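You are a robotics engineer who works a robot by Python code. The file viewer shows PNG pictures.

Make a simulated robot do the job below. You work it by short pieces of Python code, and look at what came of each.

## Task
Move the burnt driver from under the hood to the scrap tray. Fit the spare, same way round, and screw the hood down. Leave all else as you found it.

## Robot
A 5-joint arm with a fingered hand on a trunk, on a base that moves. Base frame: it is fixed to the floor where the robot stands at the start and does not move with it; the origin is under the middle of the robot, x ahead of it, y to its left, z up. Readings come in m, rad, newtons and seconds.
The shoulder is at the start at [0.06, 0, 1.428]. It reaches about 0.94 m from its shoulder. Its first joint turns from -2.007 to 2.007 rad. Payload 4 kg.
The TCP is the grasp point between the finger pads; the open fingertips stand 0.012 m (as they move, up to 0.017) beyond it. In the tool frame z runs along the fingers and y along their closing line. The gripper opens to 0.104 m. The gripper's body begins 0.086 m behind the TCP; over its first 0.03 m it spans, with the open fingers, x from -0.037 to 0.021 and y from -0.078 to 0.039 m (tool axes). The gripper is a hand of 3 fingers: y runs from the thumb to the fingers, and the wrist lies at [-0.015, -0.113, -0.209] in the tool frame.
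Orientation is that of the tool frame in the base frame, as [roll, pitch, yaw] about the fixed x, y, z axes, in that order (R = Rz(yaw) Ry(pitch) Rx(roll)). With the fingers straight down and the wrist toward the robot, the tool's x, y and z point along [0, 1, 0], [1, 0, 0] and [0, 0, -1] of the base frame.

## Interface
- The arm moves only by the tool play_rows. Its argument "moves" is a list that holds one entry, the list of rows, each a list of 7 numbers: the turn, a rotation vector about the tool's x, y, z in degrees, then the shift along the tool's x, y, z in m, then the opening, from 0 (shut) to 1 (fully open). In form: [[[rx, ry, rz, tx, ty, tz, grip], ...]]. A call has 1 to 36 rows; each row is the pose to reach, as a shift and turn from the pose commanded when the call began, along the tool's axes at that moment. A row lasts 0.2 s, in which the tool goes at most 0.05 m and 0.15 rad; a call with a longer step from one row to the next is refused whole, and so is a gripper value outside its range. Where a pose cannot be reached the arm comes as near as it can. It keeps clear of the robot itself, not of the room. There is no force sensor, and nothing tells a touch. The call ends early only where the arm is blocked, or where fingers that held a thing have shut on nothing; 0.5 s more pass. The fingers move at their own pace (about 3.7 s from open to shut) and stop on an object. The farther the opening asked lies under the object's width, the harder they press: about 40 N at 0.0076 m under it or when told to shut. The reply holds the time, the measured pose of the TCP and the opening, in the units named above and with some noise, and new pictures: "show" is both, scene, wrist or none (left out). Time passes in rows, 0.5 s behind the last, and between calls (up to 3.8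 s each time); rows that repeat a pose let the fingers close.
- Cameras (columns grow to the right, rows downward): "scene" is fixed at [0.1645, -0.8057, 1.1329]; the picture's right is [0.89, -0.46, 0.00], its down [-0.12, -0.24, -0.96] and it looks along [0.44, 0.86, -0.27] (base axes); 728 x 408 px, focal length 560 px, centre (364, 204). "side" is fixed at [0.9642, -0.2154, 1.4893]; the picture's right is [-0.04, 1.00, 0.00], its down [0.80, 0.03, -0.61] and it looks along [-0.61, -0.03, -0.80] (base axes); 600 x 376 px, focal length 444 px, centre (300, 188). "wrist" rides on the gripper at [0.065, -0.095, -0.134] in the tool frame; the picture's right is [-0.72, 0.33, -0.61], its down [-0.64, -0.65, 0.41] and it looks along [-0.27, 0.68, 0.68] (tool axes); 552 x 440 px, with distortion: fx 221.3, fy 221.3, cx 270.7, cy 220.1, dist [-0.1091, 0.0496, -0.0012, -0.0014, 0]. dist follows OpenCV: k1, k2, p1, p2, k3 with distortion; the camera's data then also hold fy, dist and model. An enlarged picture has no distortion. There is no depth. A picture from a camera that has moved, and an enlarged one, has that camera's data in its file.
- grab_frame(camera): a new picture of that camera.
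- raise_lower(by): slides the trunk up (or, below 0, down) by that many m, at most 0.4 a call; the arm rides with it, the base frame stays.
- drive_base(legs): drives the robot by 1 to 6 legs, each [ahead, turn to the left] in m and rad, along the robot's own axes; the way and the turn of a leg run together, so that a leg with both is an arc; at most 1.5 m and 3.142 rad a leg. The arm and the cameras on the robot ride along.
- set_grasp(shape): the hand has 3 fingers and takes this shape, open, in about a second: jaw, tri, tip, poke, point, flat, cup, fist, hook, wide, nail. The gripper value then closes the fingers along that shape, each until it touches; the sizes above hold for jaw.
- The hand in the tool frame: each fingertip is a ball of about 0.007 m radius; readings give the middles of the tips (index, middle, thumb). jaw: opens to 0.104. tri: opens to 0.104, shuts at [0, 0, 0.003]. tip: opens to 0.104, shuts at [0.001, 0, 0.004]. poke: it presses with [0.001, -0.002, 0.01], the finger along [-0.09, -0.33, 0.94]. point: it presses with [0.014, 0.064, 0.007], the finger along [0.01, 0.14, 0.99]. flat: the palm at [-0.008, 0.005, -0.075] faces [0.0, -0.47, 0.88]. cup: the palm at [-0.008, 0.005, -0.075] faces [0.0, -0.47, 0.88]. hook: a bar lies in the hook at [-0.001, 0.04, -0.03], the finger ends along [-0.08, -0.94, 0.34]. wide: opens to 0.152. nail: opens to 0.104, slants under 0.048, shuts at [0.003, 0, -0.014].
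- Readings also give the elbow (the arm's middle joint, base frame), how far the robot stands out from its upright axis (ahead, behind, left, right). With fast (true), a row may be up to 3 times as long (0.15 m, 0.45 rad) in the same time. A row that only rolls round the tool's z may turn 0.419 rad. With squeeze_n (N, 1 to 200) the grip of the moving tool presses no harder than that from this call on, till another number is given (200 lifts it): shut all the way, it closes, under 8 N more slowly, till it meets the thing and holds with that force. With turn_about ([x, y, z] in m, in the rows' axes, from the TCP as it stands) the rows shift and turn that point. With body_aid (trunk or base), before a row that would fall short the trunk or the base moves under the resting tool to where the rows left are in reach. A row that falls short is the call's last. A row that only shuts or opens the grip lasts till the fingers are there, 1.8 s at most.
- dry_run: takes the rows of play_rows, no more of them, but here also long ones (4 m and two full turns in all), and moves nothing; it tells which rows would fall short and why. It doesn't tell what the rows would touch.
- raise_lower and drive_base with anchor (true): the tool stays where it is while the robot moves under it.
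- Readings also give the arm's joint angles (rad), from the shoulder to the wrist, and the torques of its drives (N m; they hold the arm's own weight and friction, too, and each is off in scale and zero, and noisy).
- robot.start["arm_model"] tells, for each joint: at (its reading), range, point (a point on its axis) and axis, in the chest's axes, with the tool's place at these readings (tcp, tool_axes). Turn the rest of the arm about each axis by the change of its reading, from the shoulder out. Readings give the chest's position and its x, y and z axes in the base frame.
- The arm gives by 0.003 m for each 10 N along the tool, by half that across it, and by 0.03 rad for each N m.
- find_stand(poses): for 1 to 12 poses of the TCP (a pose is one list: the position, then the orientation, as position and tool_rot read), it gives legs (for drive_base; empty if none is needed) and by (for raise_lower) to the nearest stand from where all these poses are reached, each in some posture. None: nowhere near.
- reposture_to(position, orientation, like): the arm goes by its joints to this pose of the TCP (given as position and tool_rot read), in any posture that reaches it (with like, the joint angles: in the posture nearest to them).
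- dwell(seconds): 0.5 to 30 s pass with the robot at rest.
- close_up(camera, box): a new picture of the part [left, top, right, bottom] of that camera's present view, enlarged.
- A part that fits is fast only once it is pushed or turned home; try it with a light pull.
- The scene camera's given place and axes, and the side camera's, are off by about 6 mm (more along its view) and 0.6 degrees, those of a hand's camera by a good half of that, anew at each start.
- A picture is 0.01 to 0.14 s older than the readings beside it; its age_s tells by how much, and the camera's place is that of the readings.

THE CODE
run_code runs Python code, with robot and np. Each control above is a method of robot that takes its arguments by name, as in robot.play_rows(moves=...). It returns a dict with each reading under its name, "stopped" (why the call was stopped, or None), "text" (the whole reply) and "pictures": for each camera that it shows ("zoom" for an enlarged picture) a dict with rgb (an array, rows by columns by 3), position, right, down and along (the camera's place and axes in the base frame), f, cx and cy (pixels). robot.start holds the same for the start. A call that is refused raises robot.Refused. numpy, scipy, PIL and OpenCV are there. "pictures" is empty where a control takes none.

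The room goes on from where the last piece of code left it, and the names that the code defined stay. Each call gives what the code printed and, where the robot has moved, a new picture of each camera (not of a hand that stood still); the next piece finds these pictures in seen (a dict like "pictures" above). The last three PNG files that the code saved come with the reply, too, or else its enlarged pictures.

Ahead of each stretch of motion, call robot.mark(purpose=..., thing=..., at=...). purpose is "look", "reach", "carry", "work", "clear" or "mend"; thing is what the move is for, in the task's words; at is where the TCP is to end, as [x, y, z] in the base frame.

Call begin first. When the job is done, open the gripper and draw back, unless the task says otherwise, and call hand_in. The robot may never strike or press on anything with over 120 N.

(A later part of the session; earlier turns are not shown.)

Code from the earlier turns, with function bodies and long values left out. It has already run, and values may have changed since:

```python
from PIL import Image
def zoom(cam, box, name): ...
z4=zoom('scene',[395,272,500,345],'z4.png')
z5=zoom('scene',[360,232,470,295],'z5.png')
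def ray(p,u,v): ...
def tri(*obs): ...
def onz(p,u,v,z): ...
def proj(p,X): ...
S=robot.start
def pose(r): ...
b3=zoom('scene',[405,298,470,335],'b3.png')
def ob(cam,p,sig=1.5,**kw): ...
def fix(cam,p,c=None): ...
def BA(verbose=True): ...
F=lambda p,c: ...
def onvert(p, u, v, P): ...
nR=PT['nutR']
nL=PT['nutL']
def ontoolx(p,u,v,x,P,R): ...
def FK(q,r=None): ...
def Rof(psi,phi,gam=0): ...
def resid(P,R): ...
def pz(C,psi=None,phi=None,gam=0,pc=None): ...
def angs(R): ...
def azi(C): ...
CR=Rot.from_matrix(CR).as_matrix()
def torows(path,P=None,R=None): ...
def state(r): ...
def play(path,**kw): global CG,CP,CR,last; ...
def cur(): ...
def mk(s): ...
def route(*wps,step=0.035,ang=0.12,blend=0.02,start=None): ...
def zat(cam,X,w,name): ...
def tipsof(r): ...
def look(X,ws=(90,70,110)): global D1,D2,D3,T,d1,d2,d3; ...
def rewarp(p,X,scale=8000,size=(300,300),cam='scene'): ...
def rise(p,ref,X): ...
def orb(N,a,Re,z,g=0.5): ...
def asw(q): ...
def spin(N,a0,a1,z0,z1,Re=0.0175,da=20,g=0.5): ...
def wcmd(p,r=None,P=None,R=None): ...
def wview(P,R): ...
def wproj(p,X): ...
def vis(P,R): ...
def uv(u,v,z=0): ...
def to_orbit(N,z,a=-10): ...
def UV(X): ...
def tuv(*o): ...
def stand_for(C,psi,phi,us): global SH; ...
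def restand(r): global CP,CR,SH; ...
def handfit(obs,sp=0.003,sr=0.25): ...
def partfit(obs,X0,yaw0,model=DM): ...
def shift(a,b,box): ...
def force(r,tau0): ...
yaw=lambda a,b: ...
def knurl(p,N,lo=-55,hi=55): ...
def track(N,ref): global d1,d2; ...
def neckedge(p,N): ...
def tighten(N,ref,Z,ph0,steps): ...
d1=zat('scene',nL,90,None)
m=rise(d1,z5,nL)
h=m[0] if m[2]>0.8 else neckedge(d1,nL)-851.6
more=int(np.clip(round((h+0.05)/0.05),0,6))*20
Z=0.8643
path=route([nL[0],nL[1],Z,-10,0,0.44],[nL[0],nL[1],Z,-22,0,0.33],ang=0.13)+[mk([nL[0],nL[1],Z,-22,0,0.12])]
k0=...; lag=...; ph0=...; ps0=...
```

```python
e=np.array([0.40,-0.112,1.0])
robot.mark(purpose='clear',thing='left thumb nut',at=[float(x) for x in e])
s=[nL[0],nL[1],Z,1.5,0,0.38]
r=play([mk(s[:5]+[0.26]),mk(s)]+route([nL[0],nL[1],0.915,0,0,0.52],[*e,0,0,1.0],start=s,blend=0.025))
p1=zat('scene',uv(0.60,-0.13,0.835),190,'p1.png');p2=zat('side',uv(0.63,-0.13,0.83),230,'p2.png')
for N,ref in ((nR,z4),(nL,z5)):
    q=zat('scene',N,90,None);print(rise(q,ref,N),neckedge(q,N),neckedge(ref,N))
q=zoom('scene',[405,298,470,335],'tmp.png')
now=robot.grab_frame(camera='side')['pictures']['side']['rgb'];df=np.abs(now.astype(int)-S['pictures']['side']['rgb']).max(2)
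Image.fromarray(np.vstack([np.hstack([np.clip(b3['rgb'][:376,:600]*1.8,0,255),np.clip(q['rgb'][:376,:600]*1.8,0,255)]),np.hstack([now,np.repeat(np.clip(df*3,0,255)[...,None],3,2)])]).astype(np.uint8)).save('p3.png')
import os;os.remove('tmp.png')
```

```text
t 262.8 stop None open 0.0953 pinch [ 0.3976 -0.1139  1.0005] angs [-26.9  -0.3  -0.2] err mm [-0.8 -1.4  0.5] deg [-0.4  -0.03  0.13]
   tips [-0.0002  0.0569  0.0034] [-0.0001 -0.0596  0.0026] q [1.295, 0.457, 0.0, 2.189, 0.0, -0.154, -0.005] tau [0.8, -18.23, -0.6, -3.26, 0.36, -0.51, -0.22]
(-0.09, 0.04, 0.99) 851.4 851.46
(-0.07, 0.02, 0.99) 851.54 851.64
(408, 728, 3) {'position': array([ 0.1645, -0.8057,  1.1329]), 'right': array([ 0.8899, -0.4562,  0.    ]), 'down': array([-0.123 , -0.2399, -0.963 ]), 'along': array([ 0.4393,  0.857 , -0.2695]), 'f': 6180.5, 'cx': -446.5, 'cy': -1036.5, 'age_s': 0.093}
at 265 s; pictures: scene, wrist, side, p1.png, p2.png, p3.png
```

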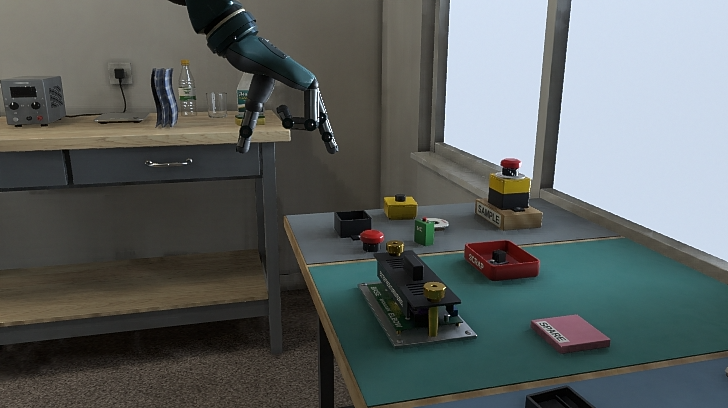

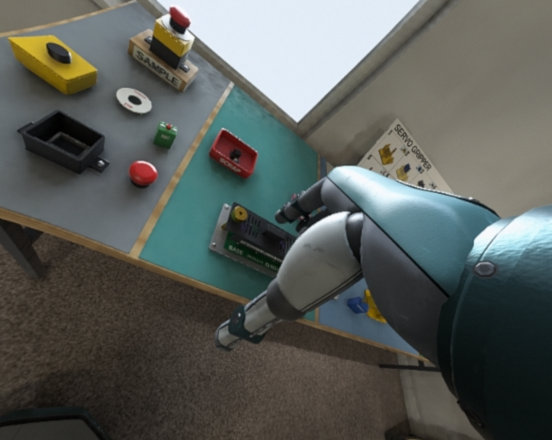

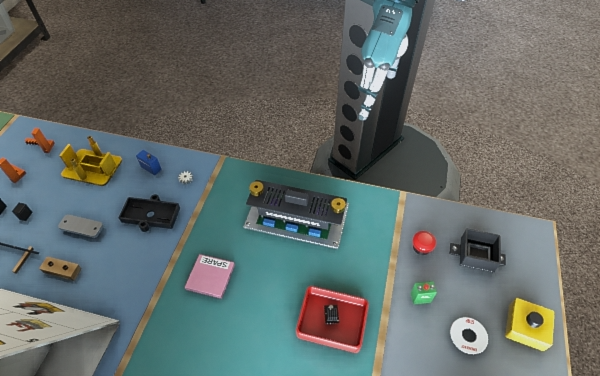

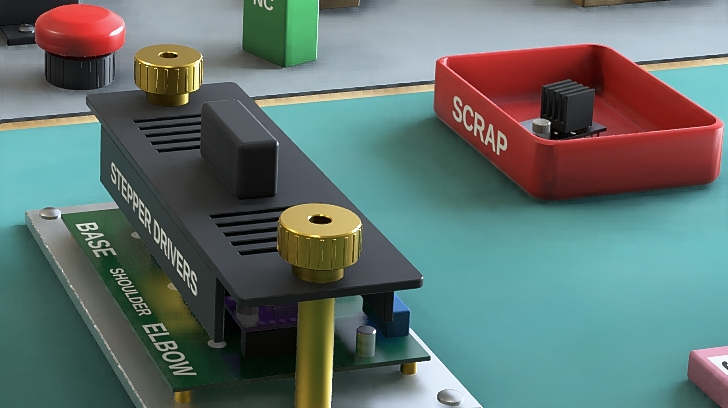

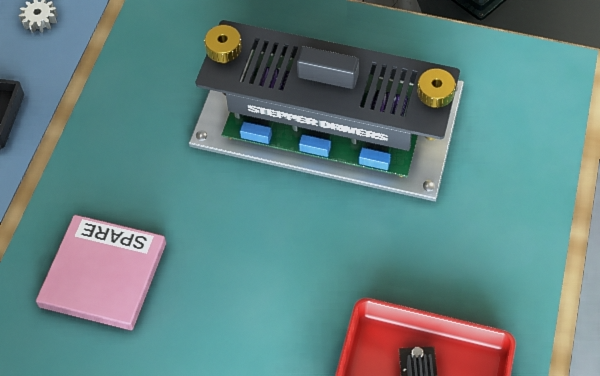

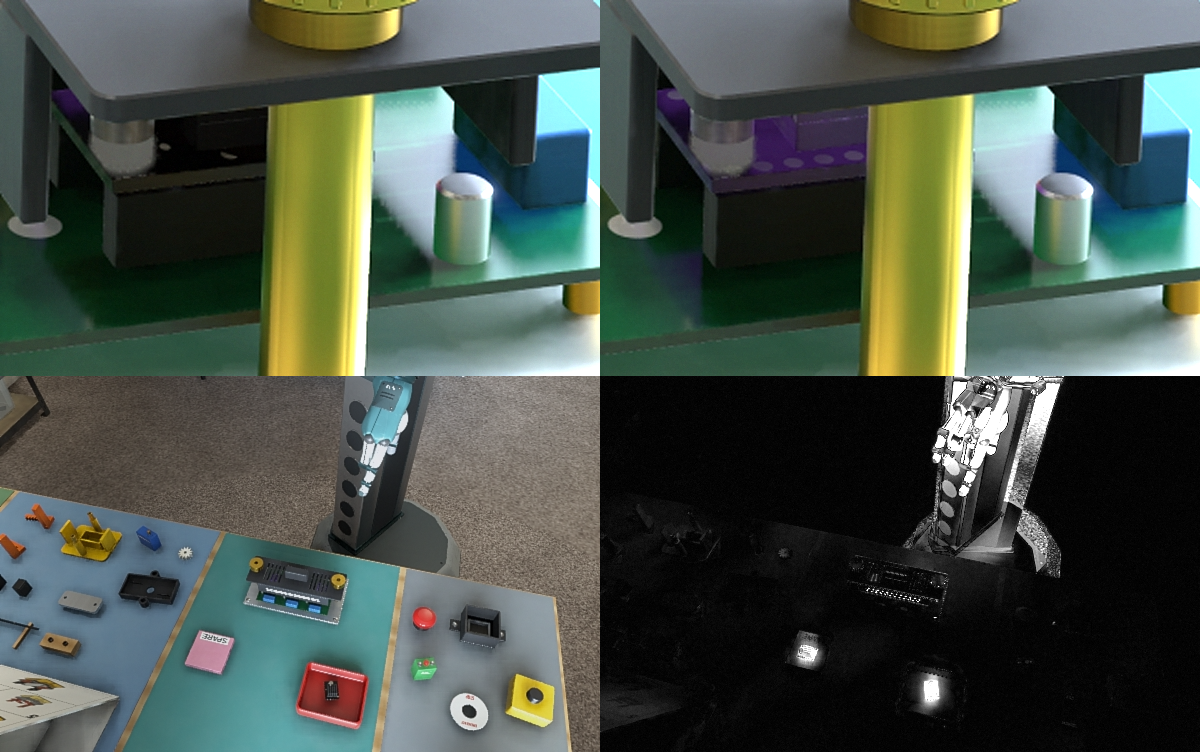

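Request:
hand_in()

```text
Handed in.
```

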